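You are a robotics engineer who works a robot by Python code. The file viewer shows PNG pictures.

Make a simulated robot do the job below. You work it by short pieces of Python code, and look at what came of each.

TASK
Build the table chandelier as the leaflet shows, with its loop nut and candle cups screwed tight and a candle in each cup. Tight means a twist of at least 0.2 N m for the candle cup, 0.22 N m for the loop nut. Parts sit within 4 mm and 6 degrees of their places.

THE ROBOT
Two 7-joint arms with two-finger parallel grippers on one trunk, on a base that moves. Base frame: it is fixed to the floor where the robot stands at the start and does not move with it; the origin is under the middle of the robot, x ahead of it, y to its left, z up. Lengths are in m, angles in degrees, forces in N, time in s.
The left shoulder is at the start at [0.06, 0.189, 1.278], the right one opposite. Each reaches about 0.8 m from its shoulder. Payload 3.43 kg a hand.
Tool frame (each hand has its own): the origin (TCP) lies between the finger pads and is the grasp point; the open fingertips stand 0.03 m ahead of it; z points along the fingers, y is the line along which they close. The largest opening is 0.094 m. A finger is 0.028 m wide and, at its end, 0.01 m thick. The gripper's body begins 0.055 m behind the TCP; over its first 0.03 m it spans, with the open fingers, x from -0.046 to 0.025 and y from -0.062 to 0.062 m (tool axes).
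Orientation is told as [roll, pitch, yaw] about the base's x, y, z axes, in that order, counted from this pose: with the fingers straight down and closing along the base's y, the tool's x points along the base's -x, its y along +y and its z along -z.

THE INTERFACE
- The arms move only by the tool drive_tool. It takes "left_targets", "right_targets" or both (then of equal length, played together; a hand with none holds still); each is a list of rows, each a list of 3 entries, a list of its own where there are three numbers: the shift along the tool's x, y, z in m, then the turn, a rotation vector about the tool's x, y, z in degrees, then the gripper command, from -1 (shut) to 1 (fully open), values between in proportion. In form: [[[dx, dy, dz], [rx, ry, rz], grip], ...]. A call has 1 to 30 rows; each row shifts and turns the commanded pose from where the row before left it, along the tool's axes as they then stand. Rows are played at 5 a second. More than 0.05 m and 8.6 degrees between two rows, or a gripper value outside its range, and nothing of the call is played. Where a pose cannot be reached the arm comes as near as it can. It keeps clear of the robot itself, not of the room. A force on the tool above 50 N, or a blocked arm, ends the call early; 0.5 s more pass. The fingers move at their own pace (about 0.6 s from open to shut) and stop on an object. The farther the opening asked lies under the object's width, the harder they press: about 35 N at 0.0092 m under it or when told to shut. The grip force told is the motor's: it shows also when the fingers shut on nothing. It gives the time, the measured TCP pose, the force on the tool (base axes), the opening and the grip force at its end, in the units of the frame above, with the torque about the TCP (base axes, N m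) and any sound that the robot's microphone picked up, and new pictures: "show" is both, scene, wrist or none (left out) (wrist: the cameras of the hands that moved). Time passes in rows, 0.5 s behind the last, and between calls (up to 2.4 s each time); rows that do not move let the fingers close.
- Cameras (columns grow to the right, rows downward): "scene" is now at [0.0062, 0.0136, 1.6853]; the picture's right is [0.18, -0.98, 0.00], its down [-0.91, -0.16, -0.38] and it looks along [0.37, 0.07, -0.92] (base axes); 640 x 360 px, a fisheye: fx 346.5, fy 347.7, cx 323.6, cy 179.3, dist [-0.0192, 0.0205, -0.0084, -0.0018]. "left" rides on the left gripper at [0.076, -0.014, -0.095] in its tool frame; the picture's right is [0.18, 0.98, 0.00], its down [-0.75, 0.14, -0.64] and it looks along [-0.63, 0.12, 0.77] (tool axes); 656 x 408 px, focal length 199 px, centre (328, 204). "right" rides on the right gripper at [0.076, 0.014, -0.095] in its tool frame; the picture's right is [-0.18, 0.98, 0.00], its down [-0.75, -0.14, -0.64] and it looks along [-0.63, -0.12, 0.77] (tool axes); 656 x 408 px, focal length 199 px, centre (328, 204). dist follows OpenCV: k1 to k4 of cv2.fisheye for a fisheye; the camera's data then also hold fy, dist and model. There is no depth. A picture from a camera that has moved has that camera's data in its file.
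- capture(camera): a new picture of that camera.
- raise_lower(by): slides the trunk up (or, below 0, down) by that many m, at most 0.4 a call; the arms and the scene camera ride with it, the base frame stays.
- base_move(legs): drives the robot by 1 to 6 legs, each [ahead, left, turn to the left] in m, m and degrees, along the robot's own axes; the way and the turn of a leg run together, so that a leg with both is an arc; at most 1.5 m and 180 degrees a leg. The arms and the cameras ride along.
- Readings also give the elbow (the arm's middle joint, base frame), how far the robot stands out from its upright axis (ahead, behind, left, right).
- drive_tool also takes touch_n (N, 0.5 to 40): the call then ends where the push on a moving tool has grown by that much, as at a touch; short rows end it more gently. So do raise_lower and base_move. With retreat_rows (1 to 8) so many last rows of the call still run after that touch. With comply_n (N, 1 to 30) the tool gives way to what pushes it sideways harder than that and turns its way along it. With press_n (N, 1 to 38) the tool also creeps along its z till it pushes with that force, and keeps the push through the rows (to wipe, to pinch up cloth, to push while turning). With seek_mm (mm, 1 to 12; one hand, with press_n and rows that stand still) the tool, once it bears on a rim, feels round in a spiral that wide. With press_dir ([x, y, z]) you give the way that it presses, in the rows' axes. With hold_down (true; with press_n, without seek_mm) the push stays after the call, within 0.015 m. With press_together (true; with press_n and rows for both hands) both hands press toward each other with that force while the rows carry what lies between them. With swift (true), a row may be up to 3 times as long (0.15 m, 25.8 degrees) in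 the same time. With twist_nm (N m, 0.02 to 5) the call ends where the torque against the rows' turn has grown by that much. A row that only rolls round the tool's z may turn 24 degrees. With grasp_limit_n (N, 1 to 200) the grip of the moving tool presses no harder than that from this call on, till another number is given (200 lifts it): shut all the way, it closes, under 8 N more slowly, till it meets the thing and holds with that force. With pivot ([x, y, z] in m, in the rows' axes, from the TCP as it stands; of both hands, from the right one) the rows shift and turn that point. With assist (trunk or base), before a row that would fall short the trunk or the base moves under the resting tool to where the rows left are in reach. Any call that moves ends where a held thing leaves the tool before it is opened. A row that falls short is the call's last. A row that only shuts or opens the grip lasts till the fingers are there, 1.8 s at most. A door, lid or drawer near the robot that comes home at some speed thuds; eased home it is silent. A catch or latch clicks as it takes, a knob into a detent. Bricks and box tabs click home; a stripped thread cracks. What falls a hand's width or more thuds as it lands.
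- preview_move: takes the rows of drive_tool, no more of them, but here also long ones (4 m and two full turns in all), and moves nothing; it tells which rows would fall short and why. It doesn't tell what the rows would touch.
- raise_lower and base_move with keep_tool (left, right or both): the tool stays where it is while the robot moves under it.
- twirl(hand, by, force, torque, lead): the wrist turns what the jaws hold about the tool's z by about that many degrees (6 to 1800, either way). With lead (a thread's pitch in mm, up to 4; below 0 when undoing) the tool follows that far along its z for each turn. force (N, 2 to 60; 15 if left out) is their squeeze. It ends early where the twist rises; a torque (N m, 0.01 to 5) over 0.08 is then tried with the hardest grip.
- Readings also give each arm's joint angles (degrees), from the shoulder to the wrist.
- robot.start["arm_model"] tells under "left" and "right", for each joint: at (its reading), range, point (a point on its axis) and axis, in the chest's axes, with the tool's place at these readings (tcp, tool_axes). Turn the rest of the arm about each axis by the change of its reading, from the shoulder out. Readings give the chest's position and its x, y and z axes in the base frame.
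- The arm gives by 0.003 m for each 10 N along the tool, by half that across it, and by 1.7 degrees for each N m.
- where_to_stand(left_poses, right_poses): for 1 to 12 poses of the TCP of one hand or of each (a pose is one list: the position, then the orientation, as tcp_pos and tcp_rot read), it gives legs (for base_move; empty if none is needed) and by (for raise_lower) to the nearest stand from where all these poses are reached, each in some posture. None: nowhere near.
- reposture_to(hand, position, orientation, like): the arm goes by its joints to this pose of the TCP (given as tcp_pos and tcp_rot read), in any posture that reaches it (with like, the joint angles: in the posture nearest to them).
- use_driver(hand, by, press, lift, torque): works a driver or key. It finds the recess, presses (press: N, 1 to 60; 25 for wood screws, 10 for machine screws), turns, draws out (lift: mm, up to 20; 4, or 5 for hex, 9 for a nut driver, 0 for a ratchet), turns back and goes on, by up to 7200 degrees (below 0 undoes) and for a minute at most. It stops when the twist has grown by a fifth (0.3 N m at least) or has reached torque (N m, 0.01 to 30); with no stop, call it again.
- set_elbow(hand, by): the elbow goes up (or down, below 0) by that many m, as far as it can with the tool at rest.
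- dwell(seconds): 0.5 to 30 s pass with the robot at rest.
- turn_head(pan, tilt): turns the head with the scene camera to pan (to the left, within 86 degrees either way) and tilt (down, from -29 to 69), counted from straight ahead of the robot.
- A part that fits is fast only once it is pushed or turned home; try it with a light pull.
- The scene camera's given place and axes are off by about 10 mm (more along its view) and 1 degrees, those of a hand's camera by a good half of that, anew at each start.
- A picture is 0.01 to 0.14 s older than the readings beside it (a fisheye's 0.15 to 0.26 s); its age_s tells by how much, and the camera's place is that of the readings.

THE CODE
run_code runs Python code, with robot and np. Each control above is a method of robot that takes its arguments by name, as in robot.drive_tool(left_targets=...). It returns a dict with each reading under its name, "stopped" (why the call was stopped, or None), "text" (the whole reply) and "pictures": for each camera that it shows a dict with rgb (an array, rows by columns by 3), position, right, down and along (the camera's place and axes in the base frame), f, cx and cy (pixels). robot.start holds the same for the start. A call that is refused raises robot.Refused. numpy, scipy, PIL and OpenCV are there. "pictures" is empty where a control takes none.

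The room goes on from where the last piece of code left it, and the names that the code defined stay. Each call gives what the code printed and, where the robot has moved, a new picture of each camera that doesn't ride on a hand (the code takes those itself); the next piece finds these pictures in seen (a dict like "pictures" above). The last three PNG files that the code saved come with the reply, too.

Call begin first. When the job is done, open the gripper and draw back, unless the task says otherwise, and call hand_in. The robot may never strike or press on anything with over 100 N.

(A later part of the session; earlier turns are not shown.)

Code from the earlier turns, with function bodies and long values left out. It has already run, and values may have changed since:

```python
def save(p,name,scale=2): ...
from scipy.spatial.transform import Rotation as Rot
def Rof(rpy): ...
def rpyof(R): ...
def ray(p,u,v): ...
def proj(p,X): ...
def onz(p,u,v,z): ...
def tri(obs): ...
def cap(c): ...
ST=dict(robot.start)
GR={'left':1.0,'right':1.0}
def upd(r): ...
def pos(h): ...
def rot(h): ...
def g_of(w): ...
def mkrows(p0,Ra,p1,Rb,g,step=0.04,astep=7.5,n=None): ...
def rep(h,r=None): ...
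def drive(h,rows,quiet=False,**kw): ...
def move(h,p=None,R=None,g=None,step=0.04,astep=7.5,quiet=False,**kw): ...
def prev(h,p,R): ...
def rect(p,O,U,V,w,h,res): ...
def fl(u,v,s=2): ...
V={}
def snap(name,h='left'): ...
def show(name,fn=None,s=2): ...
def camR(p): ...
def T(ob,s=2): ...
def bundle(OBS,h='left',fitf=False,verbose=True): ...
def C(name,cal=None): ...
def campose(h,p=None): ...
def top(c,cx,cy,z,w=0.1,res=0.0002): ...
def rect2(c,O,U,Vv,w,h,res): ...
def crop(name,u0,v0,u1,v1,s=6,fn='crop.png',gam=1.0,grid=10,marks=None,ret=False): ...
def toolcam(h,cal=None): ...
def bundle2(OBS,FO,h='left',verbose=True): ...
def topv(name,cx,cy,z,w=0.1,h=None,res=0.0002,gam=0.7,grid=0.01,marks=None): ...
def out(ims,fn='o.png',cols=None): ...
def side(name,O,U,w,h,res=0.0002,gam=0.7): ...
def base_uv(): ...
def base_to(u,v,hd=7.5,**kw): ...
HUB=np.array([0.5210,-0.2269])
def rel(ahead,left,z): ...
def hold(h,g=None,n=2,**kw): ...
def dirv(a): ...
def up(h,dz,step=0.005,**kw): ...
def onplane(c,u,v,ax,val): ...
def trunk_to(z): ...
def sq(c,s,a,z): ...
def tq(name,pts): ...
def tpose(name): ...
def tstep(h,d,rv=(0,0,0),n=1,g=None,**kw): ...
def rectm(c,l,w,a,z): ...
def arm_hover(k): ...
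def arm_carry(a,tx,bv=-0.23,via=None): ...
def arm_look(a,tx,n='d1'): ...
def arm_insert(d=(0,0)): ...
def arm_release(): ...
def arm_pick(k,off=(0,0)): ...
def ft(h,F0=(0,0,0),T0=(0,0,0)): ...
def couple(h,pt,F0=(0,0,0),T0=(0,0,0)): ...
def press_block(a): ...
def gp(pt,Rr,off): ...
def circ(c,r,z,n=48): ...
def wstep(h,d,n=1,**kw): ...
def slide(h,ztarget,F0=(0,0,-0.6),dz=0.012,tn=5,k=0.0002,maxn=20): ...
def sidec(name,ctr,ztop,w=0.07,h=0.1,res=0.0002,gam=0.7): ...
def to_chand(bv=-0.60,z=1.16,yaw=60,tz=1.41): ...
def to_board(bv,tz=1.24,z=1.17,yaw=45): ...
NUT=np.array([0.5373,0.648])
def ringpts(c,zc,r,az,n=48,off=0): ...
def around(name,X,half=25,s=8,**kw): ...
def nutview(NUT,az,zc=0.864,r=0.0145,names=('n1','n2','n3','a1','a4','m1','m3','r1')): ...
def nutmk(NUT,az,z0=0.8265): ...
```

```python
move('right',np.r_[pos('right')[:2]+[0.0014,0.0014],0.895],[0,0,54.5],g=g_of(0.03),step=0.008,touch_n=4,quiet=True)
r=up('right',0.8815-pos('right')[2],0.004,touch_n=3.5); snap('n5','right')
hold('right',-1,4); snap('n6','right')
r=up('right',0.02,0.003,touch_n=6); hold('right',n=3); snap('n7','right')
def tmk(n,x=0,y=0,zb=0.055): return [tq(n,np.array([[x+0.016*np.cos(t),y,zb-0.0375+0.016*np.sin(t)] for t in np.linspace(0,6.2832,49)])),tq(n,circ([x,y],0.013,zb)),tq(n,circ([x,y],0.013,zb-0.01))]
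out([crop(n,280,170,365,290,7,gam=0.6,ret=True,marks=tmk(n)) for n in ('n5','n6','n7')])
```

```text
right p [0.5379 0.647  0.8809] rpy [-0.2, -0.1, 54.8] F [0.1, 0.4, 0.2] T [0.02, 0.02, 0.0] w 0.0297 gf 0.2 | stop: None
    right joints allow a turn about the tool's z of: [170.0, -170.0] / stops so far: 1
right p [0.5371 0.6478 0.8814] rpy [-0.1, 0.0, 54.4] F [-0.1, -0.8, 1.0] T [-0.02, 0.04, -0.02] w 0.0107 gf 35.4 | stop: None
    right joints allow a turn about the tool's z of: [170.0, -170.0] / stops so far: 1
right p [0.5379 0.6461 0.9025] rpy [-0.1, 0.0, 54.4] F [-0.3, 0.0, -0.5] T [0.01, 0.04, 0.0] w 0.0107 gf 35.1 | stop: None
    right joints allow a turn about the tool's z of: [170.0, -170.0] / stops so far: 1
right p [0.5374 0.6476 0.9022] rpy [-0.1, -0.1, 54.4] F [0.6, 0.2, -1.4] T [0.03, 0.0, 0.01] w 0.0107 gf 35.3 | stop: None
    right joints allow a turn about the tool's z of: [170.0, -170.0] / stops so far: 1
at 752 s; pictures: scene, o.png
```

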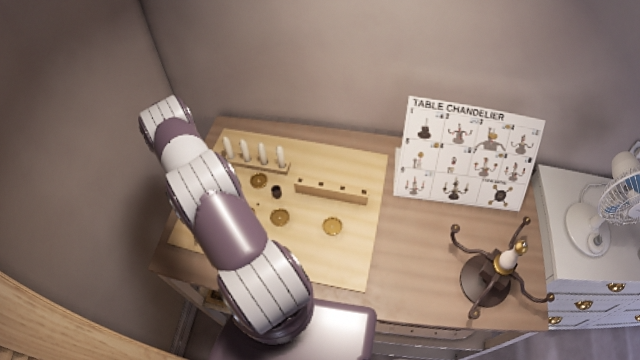

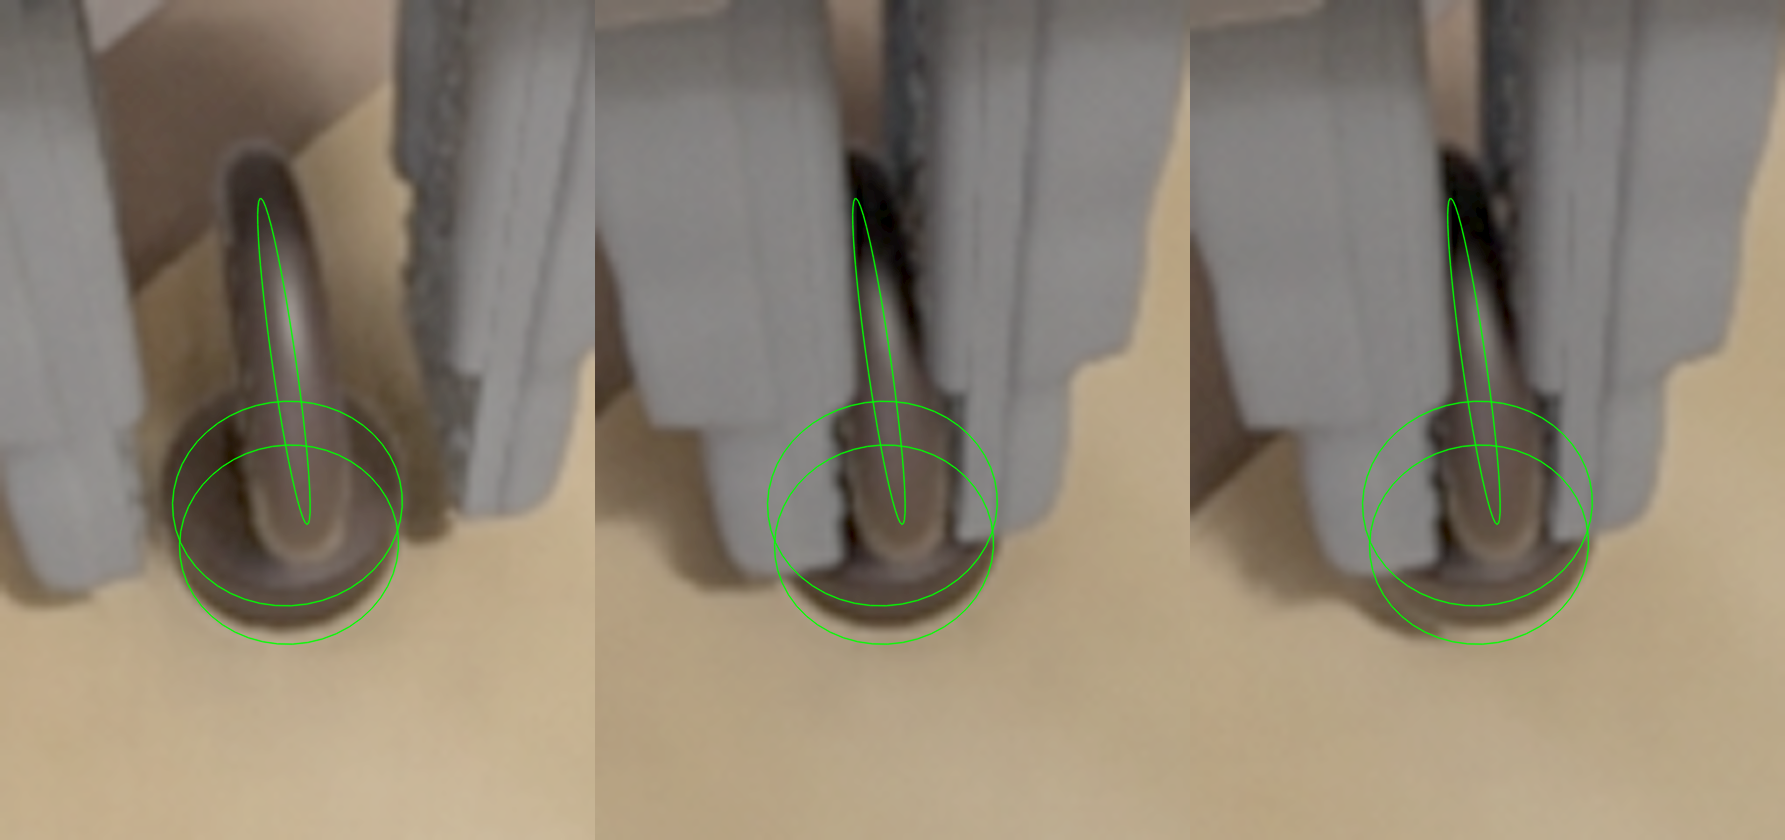

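```python
up('right',-0.012,0.004,quiet=True)
r=up('right',-0.011,0.0015,touch_n=3.5)
hold('right',g_of(0.024),3); snap('n8','right')
tstep('right',[-0.0012,0,-0.004],n=2)
hold('right',-1,4); snap('n9','right')
out([crop(n,280,170,365,290,7,gam=0.6,ret=True,marks=tmk(n,zb=V[n]['tcp'][2]-0.8265)) for n in ('n8','n9')])
```

```text
right p [0.5376 0.6491 0.881 ] rpy [-0.1, 0.0, 54.4] F [-0.6, -0.1, 0.3] T [-0.02, -0.03, -0.01] w 0.0107 gf 35.0 | stop: stopped in row 8 (right hand): the force on the tool changed by as much as was asked; the commanded pose now lies on the row's line, as far along as the tool got
    right joints allow a turn about the tool's z of: [170.0, -170.0] / stops so far: 1 / stopped in row 8 (right hand): the force on the tool changed by as much as was asked; the commanded pose now lies on the row's line, as far along as the tool got
right p [0.5376 0.6489 0.8812] rpy [-0.1, 0.0, 54.4] F [0.2, 0.4, -0.2] T [-0.03, 0.01, 0.0] w 0.0236 gf 0.1 | stop: None
    right joints allow a turn about the tool's z of: [170.0, -170.0] / stops so far: 1
right p [0.5389 0.6494 0.885 ] rpy [-0.1, 0.0, 54.4] F [0.0, -0.4, -0.3] T [-0.05, -0.03, 0.03] w 0.0236 gf 0.0 | stop: None
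    right joints allow a turn about the tool's z of: [170.0, -170.0] / stops so far: 1
right p [0.5389 0.6493 0.8849] rpy [-0.1, 0.0, 54.4] F [0.6, 0.1, 0.2] T [0.0, 0.02, 0.0] w 0.0078 gf 35.1 | stop: None
    right joints allow a turn about the tool's z of: [170.0, -170.0] / stops so far: 1
at 759 s; pictures: scene, o.png
```

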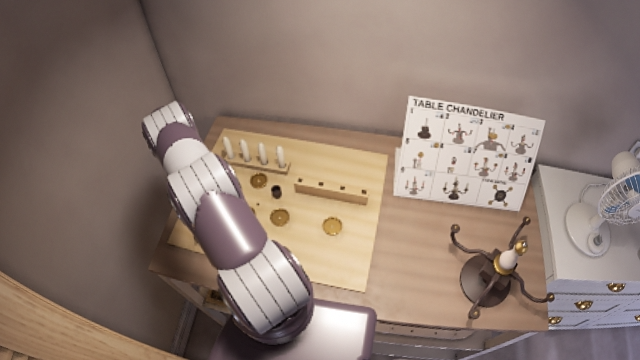

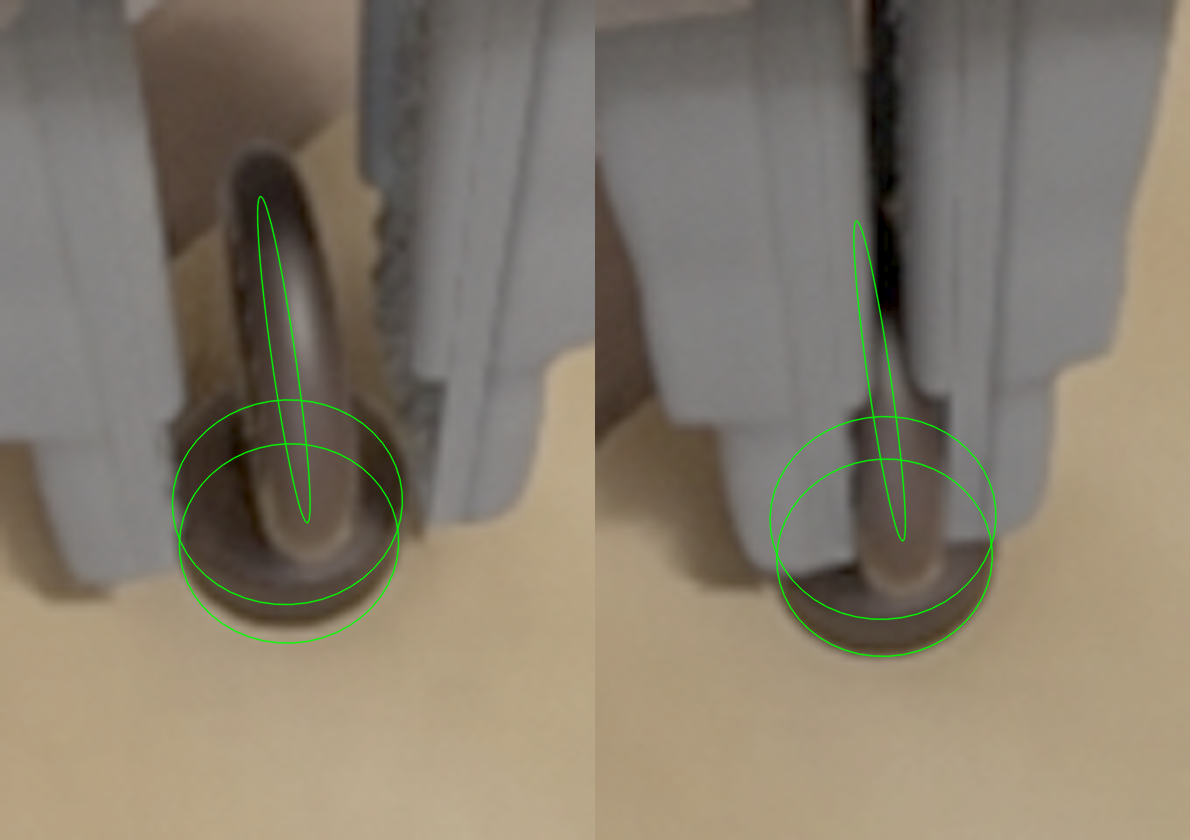

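```python
nutT=np.array([0.0004,0,0.0585])
r=up('right',0.02,0.003,touch_n=6)
to_chand(z=1.17)
move('right',np.r_[HUB,1.165],[0,0,135],quiet=True)
move('right',np.r_[HUB,1.165],[0,0,210],quiet=True)
move('right',np.r_[HUB+0.024*dirv(210),1.132],[0,0,210],step=0.01); snap('n10','right'); print(ST['right_joint angles'])
out([crop('n10',270,190,380,340,6,gam=0.7,ret=True,marks=[circ(HUB,0.003,1.0586),circ(HUB,0.009,1.0545)]+tmk('n10',0.0004,0,0.0585)),crop('n10',270,190,380,340,6,gam=0.7,ret=True)])
```

```text
right p [0.5389 0.6497 0.9052] rpy [-0.1, 0.0, 54.4] F [0.5, -0.2, 0.7] T [0.01, 0.0, 0.02] w 0.0089 gf 0.1 | stop: None
    right joints allow a turn about the tool's z of: [170.0, -170.0] / stops so far: 1
base [ 0.0926 -0.5892 97.7   ] None chest z 1.4097
right p [ 0.5006 -0.2398  1.1322] rpy [-0.1, -0.2, -149.9] F [-0.1, -0.1, -0.4] T [0.03, 0.05, -0.05] w 0.0075 gf 35.4 | stop: None
    right joints allow a turn about the tool's z of: [340.0, -20.0] / stops so far: 1
[39.6, 29.0, 29.0, 116.0, 2.7, 6.0, -154.8]
at 779 s; pictures: scene, o.png
```

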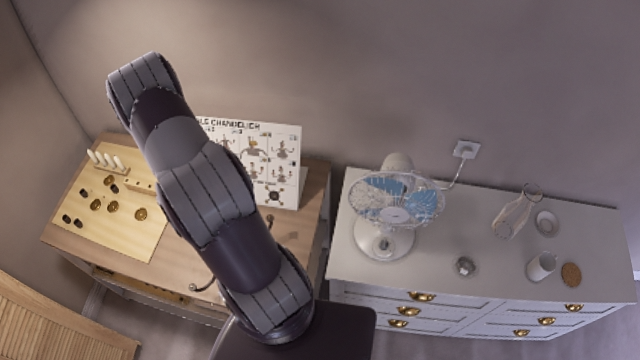

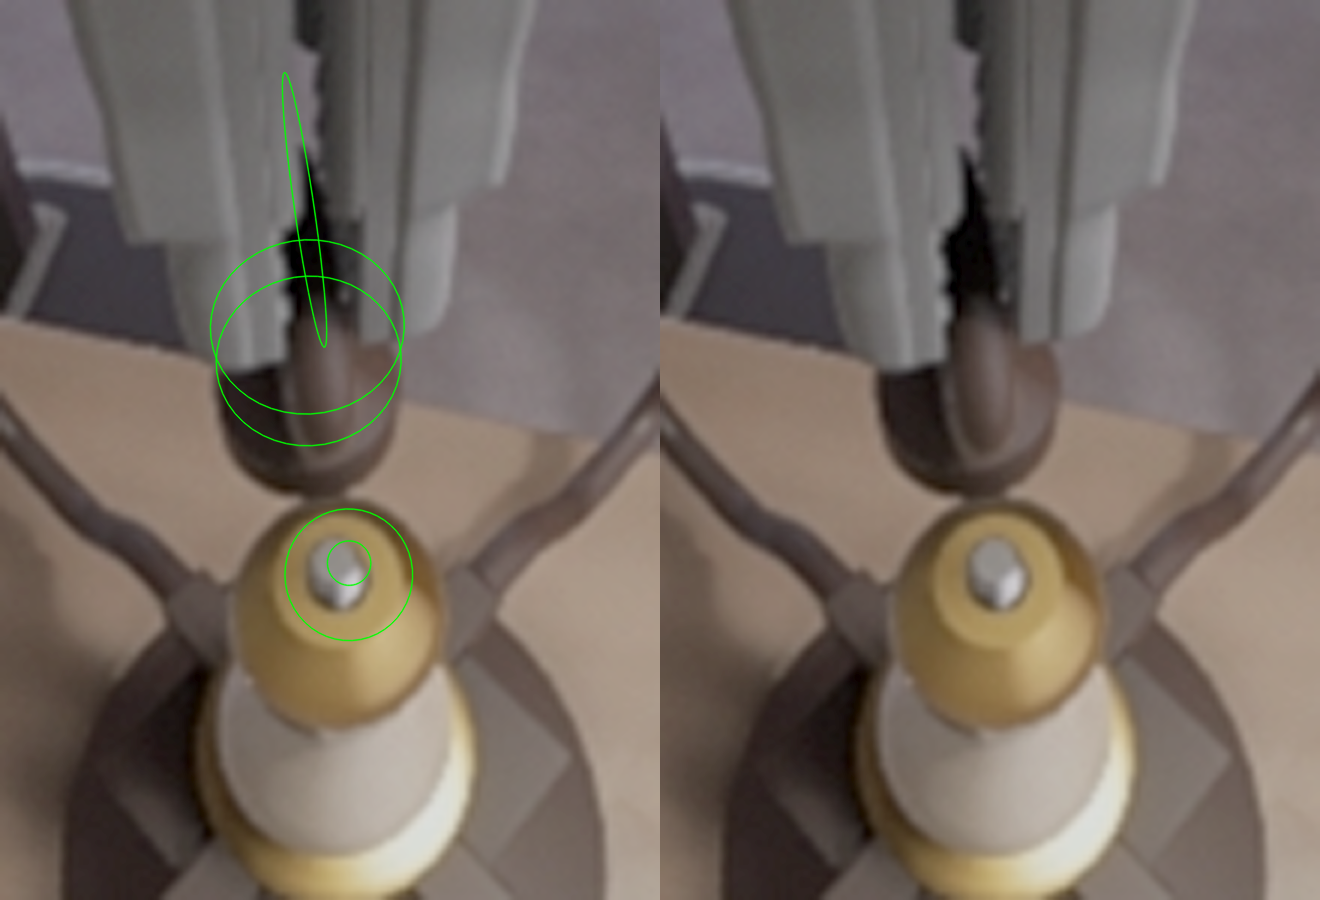

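```python
up('right',0.03,0.01); 
def tmk2(n,x,y,zb,tilt=0):
    Rt=Rot.from_euler('y',tilt,degrees=True).as_matrix(); b=np.array([x,y,zb])
    pts=[np.array([[0.016*np.cos(t),0,-0.0375+0.016*np.sin(t)] for t in np.linspace(0,6.2832,49)]),np.array([[0.020*np.cos(t),0,-0.0375+0.020*np.sin(t)] for t in np.linspace(0,6.2832,49)]),circ([0,0],0.013,0),circ([0,0],0.013,-0.01)]
    return [tq(n,b+p@Rt.T) for p in pts]
out([crop('n9',290,190,355,290,7,gam=0.6,ret=True,marks=tmk2('n9',0.0004,0,0.0585))]+[crop('n10',290,190,355,290,7,gam=0.6,ret=True,marks=tmk2('n10',x,0,zb)) for x,zb in ((0.0004,0.072),(0.0004,0.076),(0.002,0.072))])
```

```text
right p [ 0.4999 -0.241   1.1611] rpy [-0.1, -0.2, -149.8] F [0.5, -1.3, 0.5] T [0.02, -0.01, 0.03] w 0.0075 gf 34.2 | stop: None
    right joints allow a turn about the tool's z of: [320.0, -20.0] / stops so far: 1
at 780 s; pictures: scene, o.png
```

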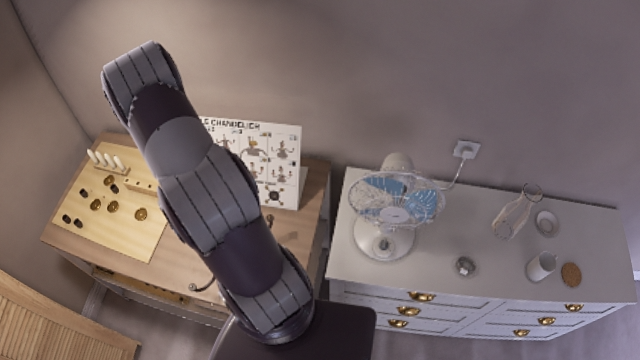

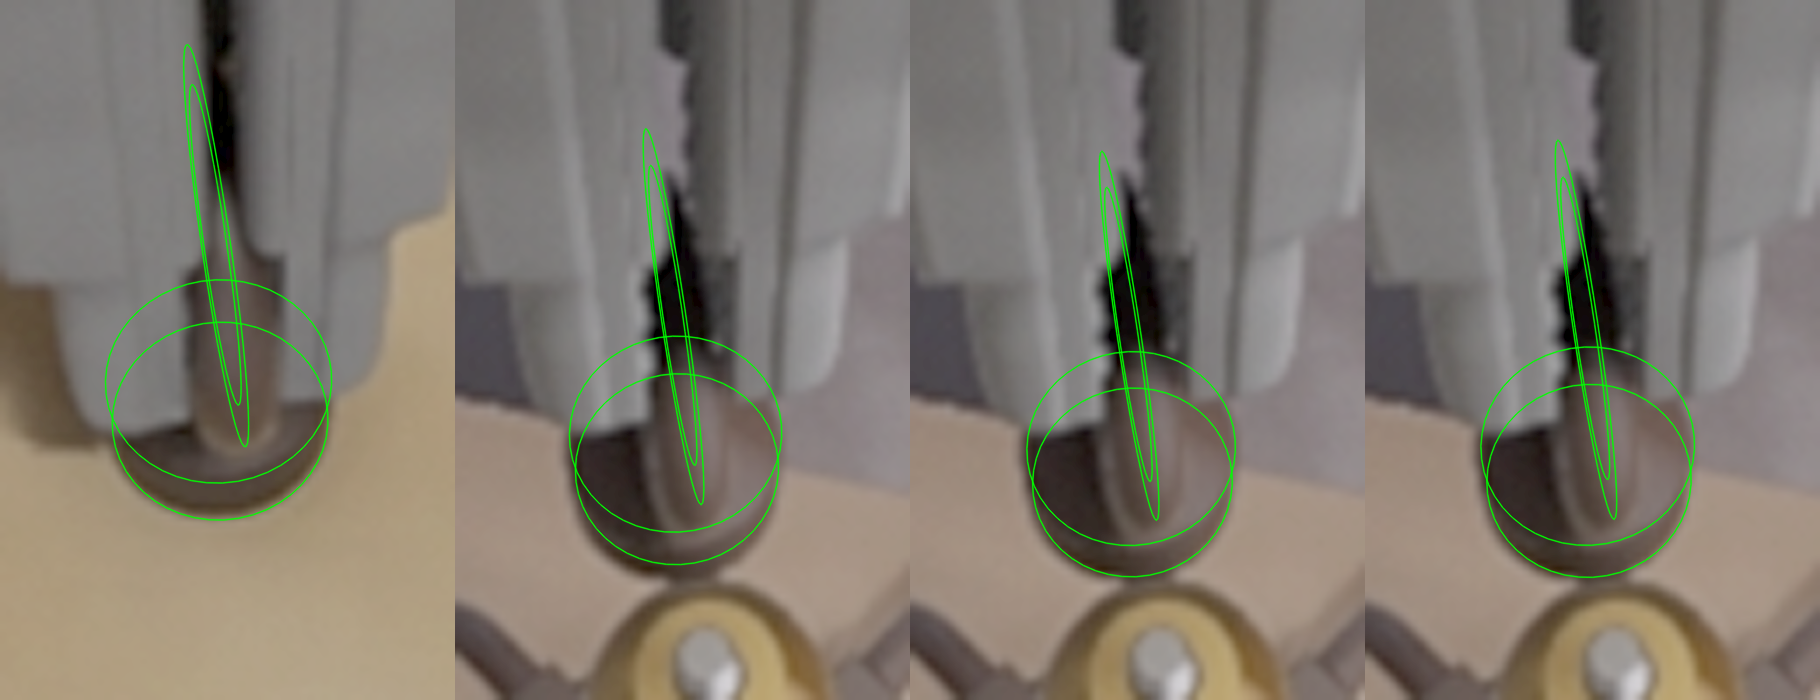

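```python
up('right',0.015,0.01,quiet=True)
move('right',[0.53,-0.17,1.18],[0,0,135],step=0.02,astep=5,quiet=True)
move('right',[0.53,-0.15,1.18],[0,0,60],step=0.02,astep=5,quiet=True)
base_to(0.088,-0.38,97.5)
move('right',[0.50,0.03,1.15],[0,0,60],step=0.02,quiet=True)
trunk_to(1.30)
move('right',[0.50,0.03,0.915],[0,0,60],step=0.02)
r=up('right',-0.025,0.002,touch_n=3.5); snap('n11','right')
out([crop('n11',270,170,380,320,5,gam=0.6,ret=True,marks=tmk2('n11',0.0004,0,0.0775))])
```

```text
base [ 0.0862 -0.3816 97.7   ] None chest z 1.4091
right p [0.5001 0.0297 0.9148] rpy [-0.1, 0.0, 59.9] F [0.2, -0.4, -1.0] T [-0.02, -0.01, -0.03] w 0.0075 gf 35.3 | stop: None
    right joints allow a turn about the tool's z of: [170.0, -170.0] / stops so far: 1
right p [0.5012 0.0297 0.8977] rpy [-0.1, 0.0, 59.9] F [0.9, -0.6, -1.0] T [-0.01, -0.01, -0.02] w 0.0075 gf 35.1 | stop: stopped in row 11 (right hand): the force on the tool changed by as much as was asked; the commanded pose now lies on the row's line, as far along as the tool got
    right joints allow a turn about the tool's z of: [170.0, -170.0] / stops so far: 1 / stopped in row 11 (right hand): the force on the tool changed by as much as was asked; the commanded pose now lies on the row's line, as far along as the tool got
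at 798 s; pictures: scene, o.png
```

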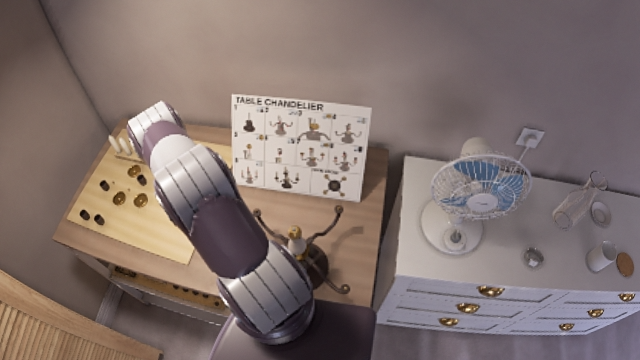

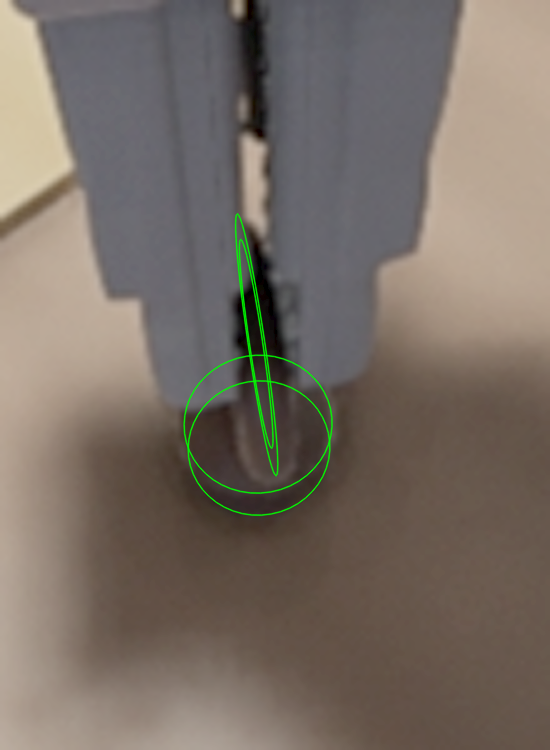

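```python
hold('right',g_of(0.026),3)
r=up('right',-0.0192,0.004,touch_n=3.5); snap('n12','right')
hold('right',-1,4); snap('n13','right')
r=up('right',0.015,0.003); hold('right',n=3); snap('n14','right')
out([crop(n,285,180,360,290,7,gam=0.5,ret=True,marks=tmk2(n,0.0004,0,0.0585)) for n in ('n12','n13','n14')])
```

```text
right p [0.5003 0.0304 0.8982] rpy [-0.1, 0.0, 59.9] F [0.4, 0.1, -0.5] T [-0.01, 0.02, 0.01] w 0.0262 gf 0.1 | stop: None
    right joints allow a turn about the tool's z of: [170.0, -170.0] / stops so far: 1
right p [0.5016 0.0299 0.8791] rpy [-0.1, 0.0, 59.9] F [0.1, -0.6, -0.3] T [0.04, -0.02, -0.01] w 0.0262 gf 0.1 | stop: None
    right joints allow a turn about the tool's z of: [170.0, -170.0] / stops so far: 1
right p [0.5017 0.0302 0.8786] rpy [-0.1, 0.0, 59.9] F [-0.6, -0.5, 1.2] T [0.01, 0.02, -0.01] w 0.0076 gf 34.7 | stop: None
    right joints allow a turn about the tool's z of: [170.0, -170.0] / stops so far: 1
right p [0.5007 0.0302 0.8942] rpy [-0.1, 0.1, 59.9] F [-0.6, -0.5, -0.3] T [0.03, -0.02, -0.03] w 0.0076 gf 35.2 | stop: None
    right joints allow a turn about the tool's z of: [170.0, -170.0] / stops so far: 1
right p [0.5007 0.0303 0.8939] rpy [-0.1, 0.1, 59.9] F [0.0, 0.1, -0.3] T [0.01, -0.01, -0.02] w 0.0076 gf 34.8 | stop: None
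    right joints allow a turn about the tool's z of: [170.0, -170.0] / stops so far: 1
at 805 s; pictures: scene, o.png
```

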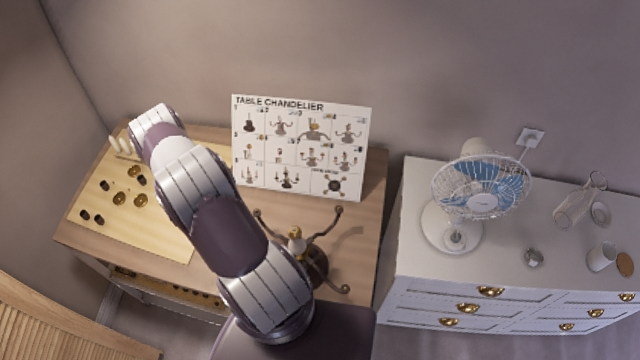

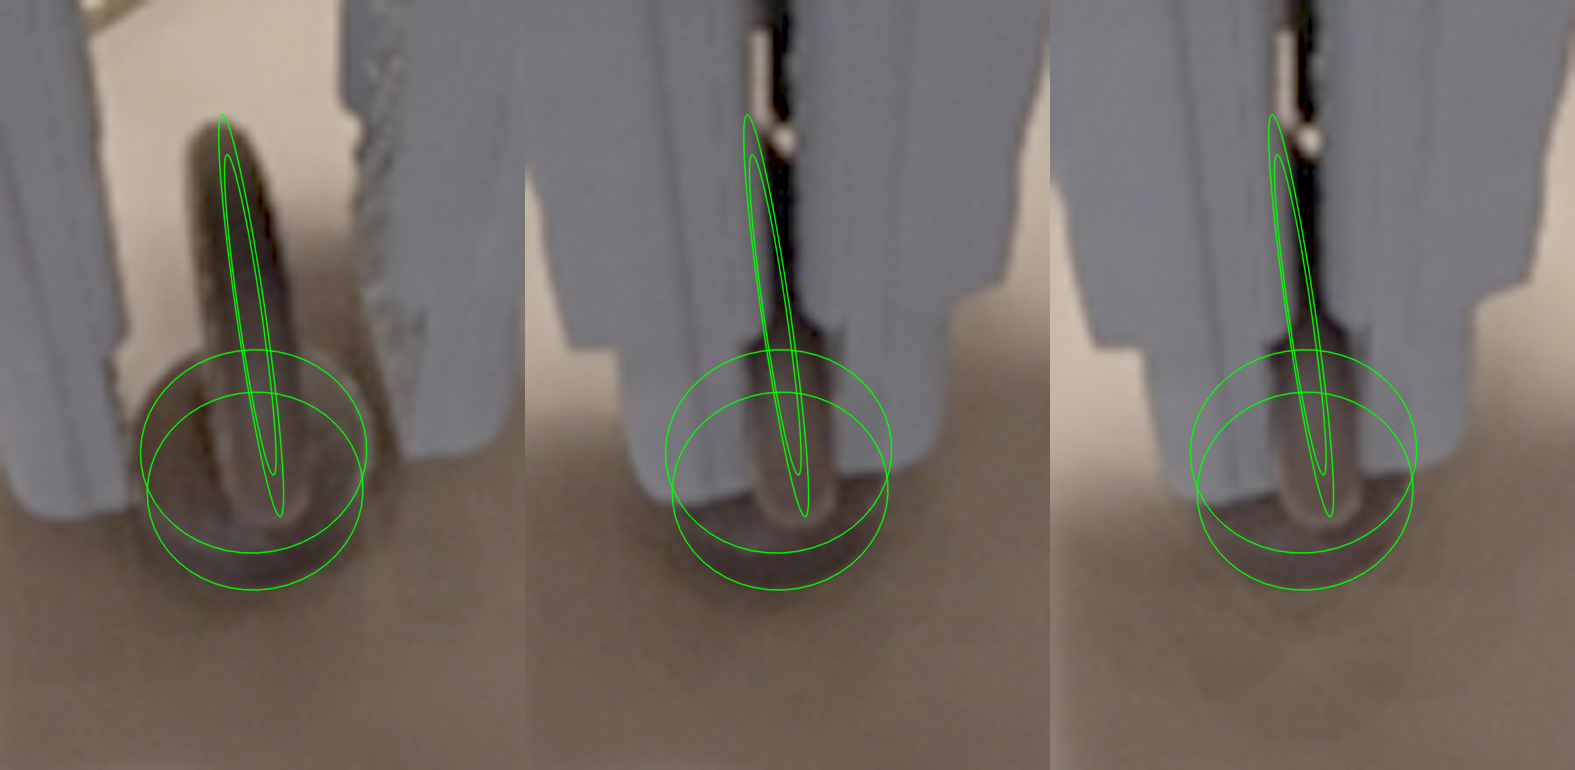

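```python
nutT=np.array([0.0008,0,0.0585])
to_chand(z=1.17)
move('right',np.r_[HUB,1.165],[0,0,135],quiet=True)
move('right',np.r_[HUB,1.165],[0,0,210],quiet=True)
move('right',np.r_[HUB+0.022*dirv(210),1.15],[0,0,210],step=0.01,quiet=True)
move('right',np.r_[HUB+0.022*dirv(210),1.125],[0,0,210],step=0.005,touch_n=4); snap('n15','right'); print(ST['right_joint angles'])
out([crop('n15',270,190,380,340,6,gam=0.7,ret=True,marks=[circ(HUB,0.003,1.0586),circ(HUB,0.009,1.0545)]+tmk2('n15',0.0008,0,0.0585)),crop('n15',270,190,380,340,6,gam=0.7,ret=True)])
```

```text
base [ 0.0853 -0.5976 98.1   ] None chest z 1.4113
right p [ 0.5022 -0.2387  1.1233] rpy [0.0, -0.2, -150.4] F [-0.1, 0.3, -1.0] T [0.0, 0.0, 0.01] w 0.0076 gf 35.1 | stop: None
    right joints allow a turn about the tool's z of: [320.0, -20.0] / stops so far: 1
[38.9, 29.8, 32.2, 110.3, 0.4, 7.7, -151.1]
at 820 s; pictures: scene, o.png
```

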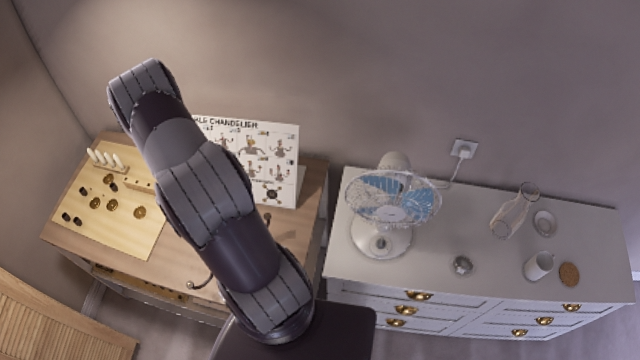

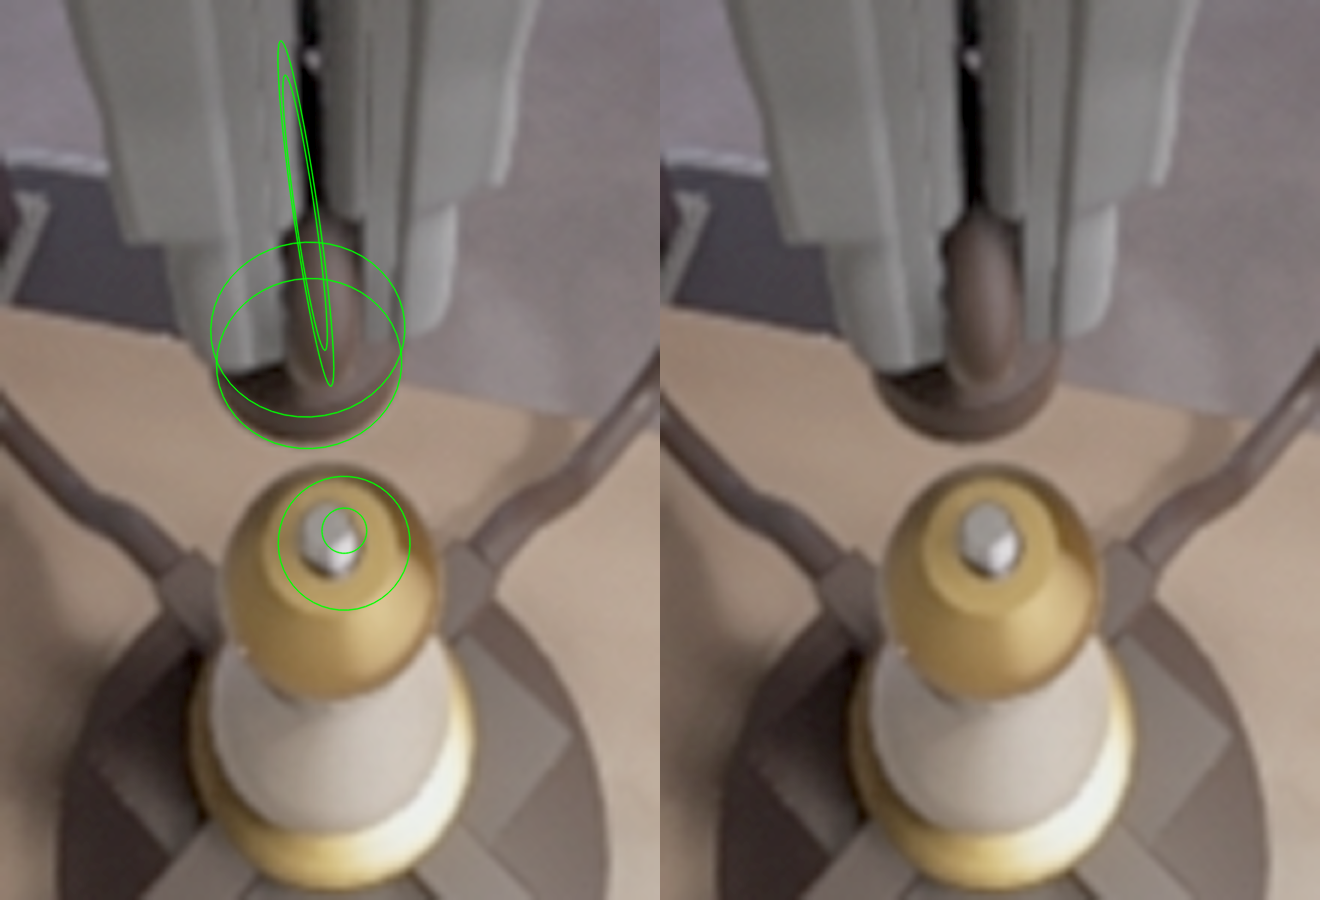

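```python
nutT=np.array([0.0004,0.0002,0.0585])
o,R=tpose('n15'); tip=onz(C('n15'),270+329/6,190+527/6,1.0586); hb=o+R@nutT; print(tip,hb)
wstep('right',[tip[0]-hb[0],tip[1]-hb[1],0],n=3)
r=up('right',-0.014,0.0012,touch_n=3); print('bottom',pos('right')[2]-0.0585)
hold('right',n=4); couple('right',nutT,(0,0,-0.5))
snap('n16','right'); out([crop('n16',270,190,380,340,6,gam=0.7,ret=True,marks=[tq('n16',circ([0.0004,0.0002],0.0157,0.0585+0.016))])])
```

```text
[ 0.5212 -0.229   1.0586] [ 0.5023 -0.239   1.066 ]
right p [ 0.521  -0.2279  1.1241] rpy [0.1, 0.3, -150.4] F [-0.8, 0.1, -1.2] T [0.01, -0.01, 0.04] w 0.0076 gf 35.3 | stop: None
    right joints allow a turn about the tool's z of: [320.0, -20.0] / stops so far: 1
right p [ 0.5218 -0.2261  1.1184] rpy [0.0, 0.3, -150.4] F [1.8, 2.0, 0.3] T [0.0, 0.03, 0.03] w 0.0076 gf 35.4 | stop: stopped in row 6 (right hand): the force on the tool changed by as much as was asked; the commanded pose now lies on the row's line, as far along as the tool got
    right joints allow a turn about the tool's z of: [320.0, -20.0] / stops so far: 1 / stopped in row 6 (right hand): the force on the tool changed by as much as was asked; the commanded pose now lies on the row's line, as far along as the tool got
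bottom 1.0599
right p [ 0.5217 -0.2261  1.1184] rpy [0.0, 0.3, -150.4] F [2.6, 1.5, -0.9] T [-0.04, 0.0, 0.02] w 0.0076 gf 35.1 | stop: None
    right joints allow a turn about the tool's z of: [320.0, -20.0] / stops so far: 1
   tool F [ 3.  -0.   0.4] couple [-0.04 -0.2  -0.02]
at 824 s; pictures: scene, o.png
```

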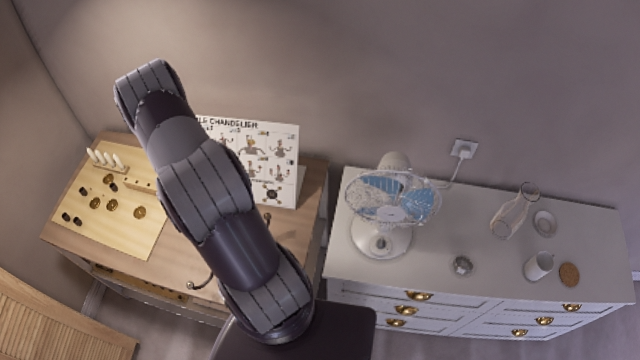

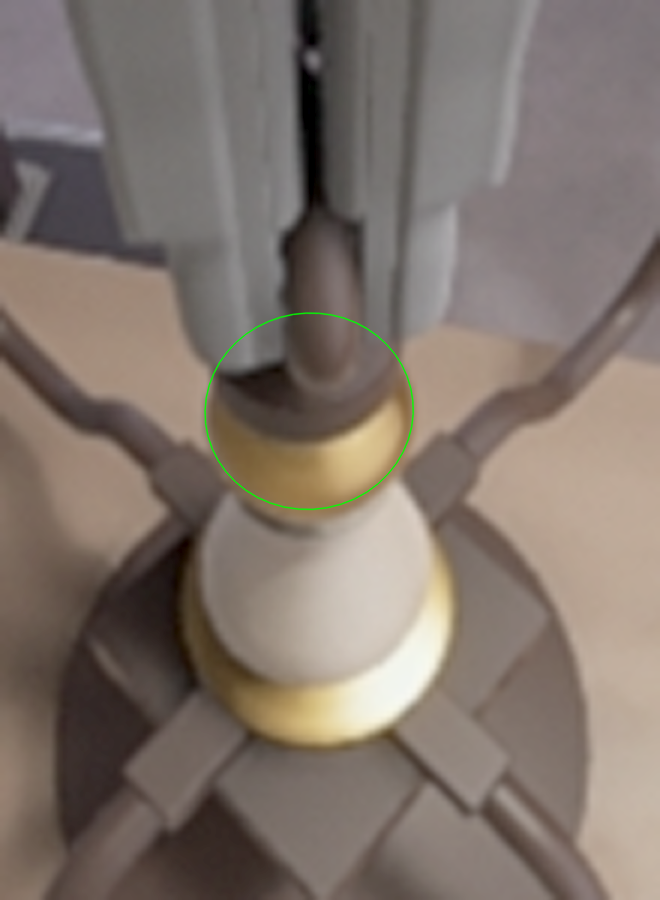

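```python
def relax(h,pt,F0,n=2,kf=0.00017,km=1.2,show=True):
    for i in range(n):
        hold(h,n=5,quiet=True); R=rot(h); F=R.T@(np.array(ST[h+'_contact_force'])-F0); Tq=R.T@np.array(ST[h+'_ft_torque'])
        if show: print('   relax F',F.round(1),'T',Tq.round(2),pos(h),ST[h+'_tcp_rot'])
        if np.hypot(*F[:2])<1.0: break
        tstep(h,[F[0]*kf,F[1]*kf,0],quiet=True)
relax('right',nutT,(0,0,-0.5),3)
def turn(h,deg,pt,step=6,press=4,tw=0.12,**kw):
    n=int(round(abs(deg)/step)); rows=[[[0,0,0],[0,0,deg/n],GR[h]]]*n; y0=ST[h+'_tcp_rot'][2]
    k=dict(kw); 
    if press: k['press_n']=press
    r=drive(h,rows,twist_nm=tw,pivot=[float(x) for x in pt],**k); ft(h,(0,0,-0.5)); return r
r=turn('right',60,[0.0004,0.0002,0.0])
```

```text
relax F [ 2.8 -0.3  0.2] T [ 0.01 -0.03  0.02] [ 0.5217 -0.2261  1.1184] [0.0, 0.3, -150.4]
   relax F [ 2.8 -0.6 -0.4] T [-0.03 -0.01  0.02] [ 0.5217 -0.2261  1.1184] [0.0, 0.3, -150.4]
   relax F [ 2.2  1.4 -0.3] T [-0.04 -0.05 -0.04] [ 0.5217 -0.226   1.1184] [0.1, 0.3, -150.4]
right p [ 0.5218 -0.2287  1.1193] rpy [0.1, 0.3, 149.9] F [0.6, -4.8, 1.6] T [0.11, -0.02, 0.07] w 0.0076 gf 35.5 | stop: None
    right joints allow a turn about the tool's z of: [260.0, -80.0] / stops so far: 1
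   tool F [ 2.9  3.9 -2.1] T [ 0.11 -0.04 -0.07]
at 831 s; pictures: scene
```

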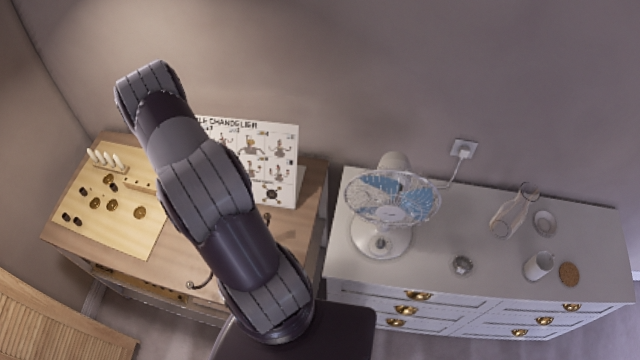

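```python
hold('right',n=5); ft('right',(0,0,-0.5))
relax('right',nutT,(0,0,-0.5),4,kf=0.00025)
hold('right',n=5); ft('right',(0,0,-0.5))
snap('n17','right'); out([crop(n,270,190,380,340,6,gam=0.7,ret=True,marks=[tq(n,circ([0.0004,0.0002],0.0157,0.0585+0.016))]) for n in ('n16','n17')])
```

```text
right p [ 0.5218 -0.2287  1.1193] rpy [0.1, 0.3, 149.9] F [-0.1, -4.7, 2.2] T [0.03, -0.03, -0.01] w 0.0076 gf 35.1 | stop: None
    right joints allow a turn about the tool's z of: [260.0, -80.0] / stops so far: 1
   tool F [ 2.3  4.1 -2.7] T [0.04 0.01 0.01]
   relax F [ 2.8  3.7 -2.3] T [ 0.01 -0.01  0.  ] [ 0.5218 -0.2287  1.1193] [0.1, 0.3, 149.9]
   relax F [ 1.4  0.4 -1.5] T [ 0.02 -0.   -0.04] [ 0.5218 -0.2287  1.1193] [0.1, 0.3, 149.9]
   relax F [-1.6  1.8 -2. ] T [ 0.01 -0.06  0.01] [ 0.5218 -0.2287  1.1193] [0.1, 0.2, 150.0]
   relax F [-0.6  0.1 -1.5] T [-0.05 -0.02  0.02] [ 0.5218 -0.2287  1.1193] [0.1, 0.3, 150.0]
right p [ 0.5218 -0.2287  1.1193] rpy [0.1, 0.3, 150.0] F [0.2, -0.5, 1.6] T [0.03, 0.02, 0.02] w 0.0076 gf 35.0 | stop: None
    right joints allow a turn about the tool's z of: [260.0, -80.0] / stops so far: 1
   tool F [ 0.4  0.3 -2.1] T [ 0.02 -0.03 -0.02]
at 839 s; pictures: scene, o.png
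```

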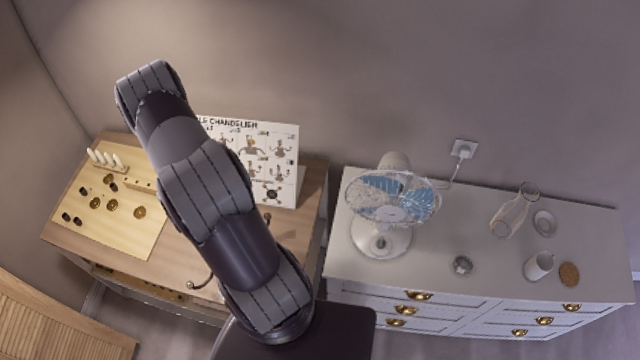

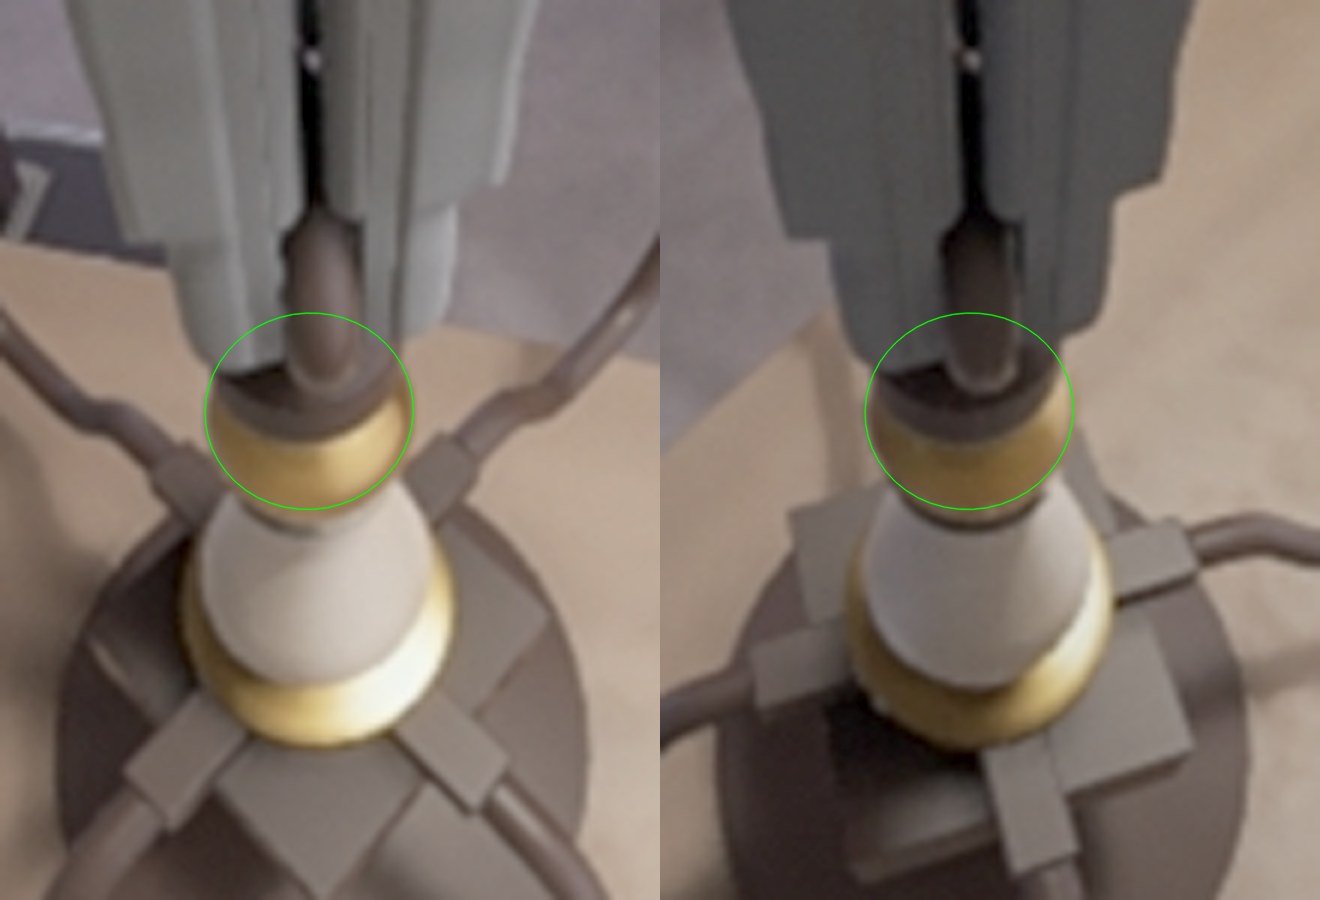

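```python
PV=[-0.0004,0.0,0]
for i in range(4):
    r=turn('right',60,PV,tw=0.15)
    if r['stopped']: break
    relax('right',nutT,(0,0,-0.5),2,kf=0.00022)
print(ST['right_joint angles'])
```

```text
right p [ 0.5202 -0.2288  1.1174] rpy [-0.1, 0.2, 89.7] F [-1.5, -2.9, 2.8] T [-0.01, 0.04, 0.05] w 0.0076 gf 34.9 | stop: None
    right joints allow a turn about the tool's z of: [200.0, -140.0] / stops so far: 1
   tool F [ 2.9  1.5 -3.3] T [-0.04  0.01 -0.05]
   relax F [ 2.6  1.8 -4.2] T [-0.04  0.01 -0.05] [ 0.5202 -0.2288  1.1174] [-0.1, 0.2, 89.7]
   relax F [ 1.  -0.3 -4. ] T [-0.05  0.02 -0.03] [ 0.5202 -0.2288  1.1174] [-0.1, 0.2, 89.7]
right p [ 0.5205 -0.2281  1.1168] rpy [-0.2, 0.2, 29.8] F [-2.9, 1.3, 3.4] T [-0.01, 0.07, 0.02] w 0.0076 gf 35.4 | stop: None
    right joints allow a turn about the tool's z of: [140.0, -200.0] / stops so far: 1
   tool F [ 1.9  2.6 -3.9] T [-0.03  0.07 -0.02]
   relax F [ 1.9  2.2 -4.1] T [-0.04  0.08 -0.  ] [ 0.5205 -0.2281  1.1168] [-0.2, 0.2, 29.8]
   relax F [ 0.1  0.2 -2.7] T [0.03 0.01 0.04] [ 0.5204 -0.228   1.1168] [0.0, 0.2, 29.9]
right p [ 0.52   -0.2263  1.1177] rpy [0.1, 0.0, -30.2] F [-0.8, 1.9, 4.9] T [-0.01, 0.07, 0.01] w 0.0076 gf 35.3 | stop: None
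    right joints allow a turn about the tool's z of: [80.0, -260.0] / stops so far: 1
   tool F [ 1.6  1.2 -5.4] T [ 0.04  0.06 -0.01]
   relax F [ 1.9  1.5 -4.3] T [ 0.03  0.07 -0.05] [ 0.52   -0.2263  1.1177] [0.1, 0.0, -30.2]
   relax F [ 1.8  1.7 -4.1] T [ 0.01  0.   -0.04] [ 0.52   -0.2263  1.1177] [0.1, 0.0, -30.2]
right p [ 0.5219 -0.2257  1.1175] rpy [0.1, 0.0, -90.3] F [2.2, 0.9, 1.5] T [-0.02, 0.0, 0.01] w 0.0076 gf 34.8 | stop: None
    right joints allow a turn about the tool's z of: [20.0, -320.0] / stops so far: 1
   tool F [ 0.9  2.2 -2. ] T [-0.   -0.02 -0.01]
   relax F [ 0.5  3.8 -2.5] T [-0.04 -0.03 -0.03] [ 0.5219 -0.2257  1.1175] [0.1, 0.0, -90.3]
   relax F [-0.8  1.1 -1.6] T [-0.02  0.02  0.02] [ 0.522  -0.2257  1.1175] [-0.1, 0.0, -90.1]
[40.9, 31.1, 34.4, 103.7, 0.1, 10.8, 146.9]
at 860 s; pictures: scene
```

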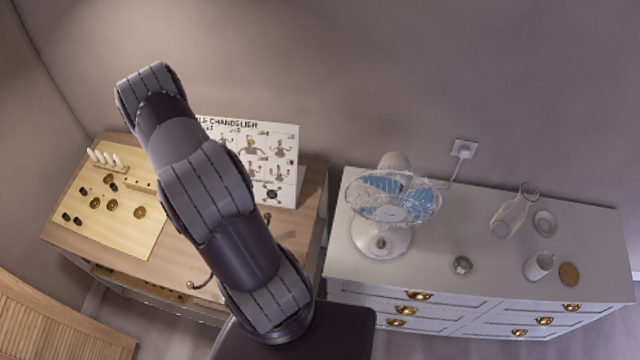

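```python
tstep('right',[0,0,-0.0022],n=2); hold('right',n=4); ft('right',(0,0,-0.5))
tstep('right',[0,0,0.0014],n=2); hold('right',n=4); ft('right',(0,0,-0.5))
```

```text
right p [ 0.522  -0.2257  1.1175] rpy [-0.1, 0.0, -90.0] F [-0.7, 2.2, -4.1] T [0.06, 0.04, 0.05] w 0.0076 gf 35.0 | stop: None
    right joints allow a turn about the tool's z of: [20.0, -320.0] / stops so far: 1
right p [ 0.522  -0.2257  1.1175] rpy [-0.1, 0.0, -90.0] F [-1.8, 1.9, -4.4] T [0.05, 0.02, 0.0] w 0.0076 gf 34.6 | stop: None
    right joints allow a turn about the tool's z of: [20.0, -320.0] / stops so far: 1
   tool F [ 1.9 -1.8  3.9] T [ 0.02  0.05 -0.  ]
right p [ 0.522  -0.2257  1.1175] rpy [-0.1, 0.0, -90.0] F [-2.2, 2.0, -2.0] T [0.01, 0.05, -0.01] w 0.0076 gf 35.0 | stop: None
    right joints allow a turn about the tool's z of: [20.0, -320.0] / stops so far: 1
right p [ 0.522  -0.2257  1.1175] rpy [-0.1, 0.0, -90.0] F [-1.6, 1.8, -1.6] T [0.01, 0.06, 0.03] w 0.0076 gf 35.2 | stop: None
    right joints allow a turn about the tool's z of: [20.0, -320.0] / stops so far: 1
   tool F [ 1.8 -1.6  1.1] T [ 0.06  0.01 -0.03]
at 863 s; pictures: scene
```

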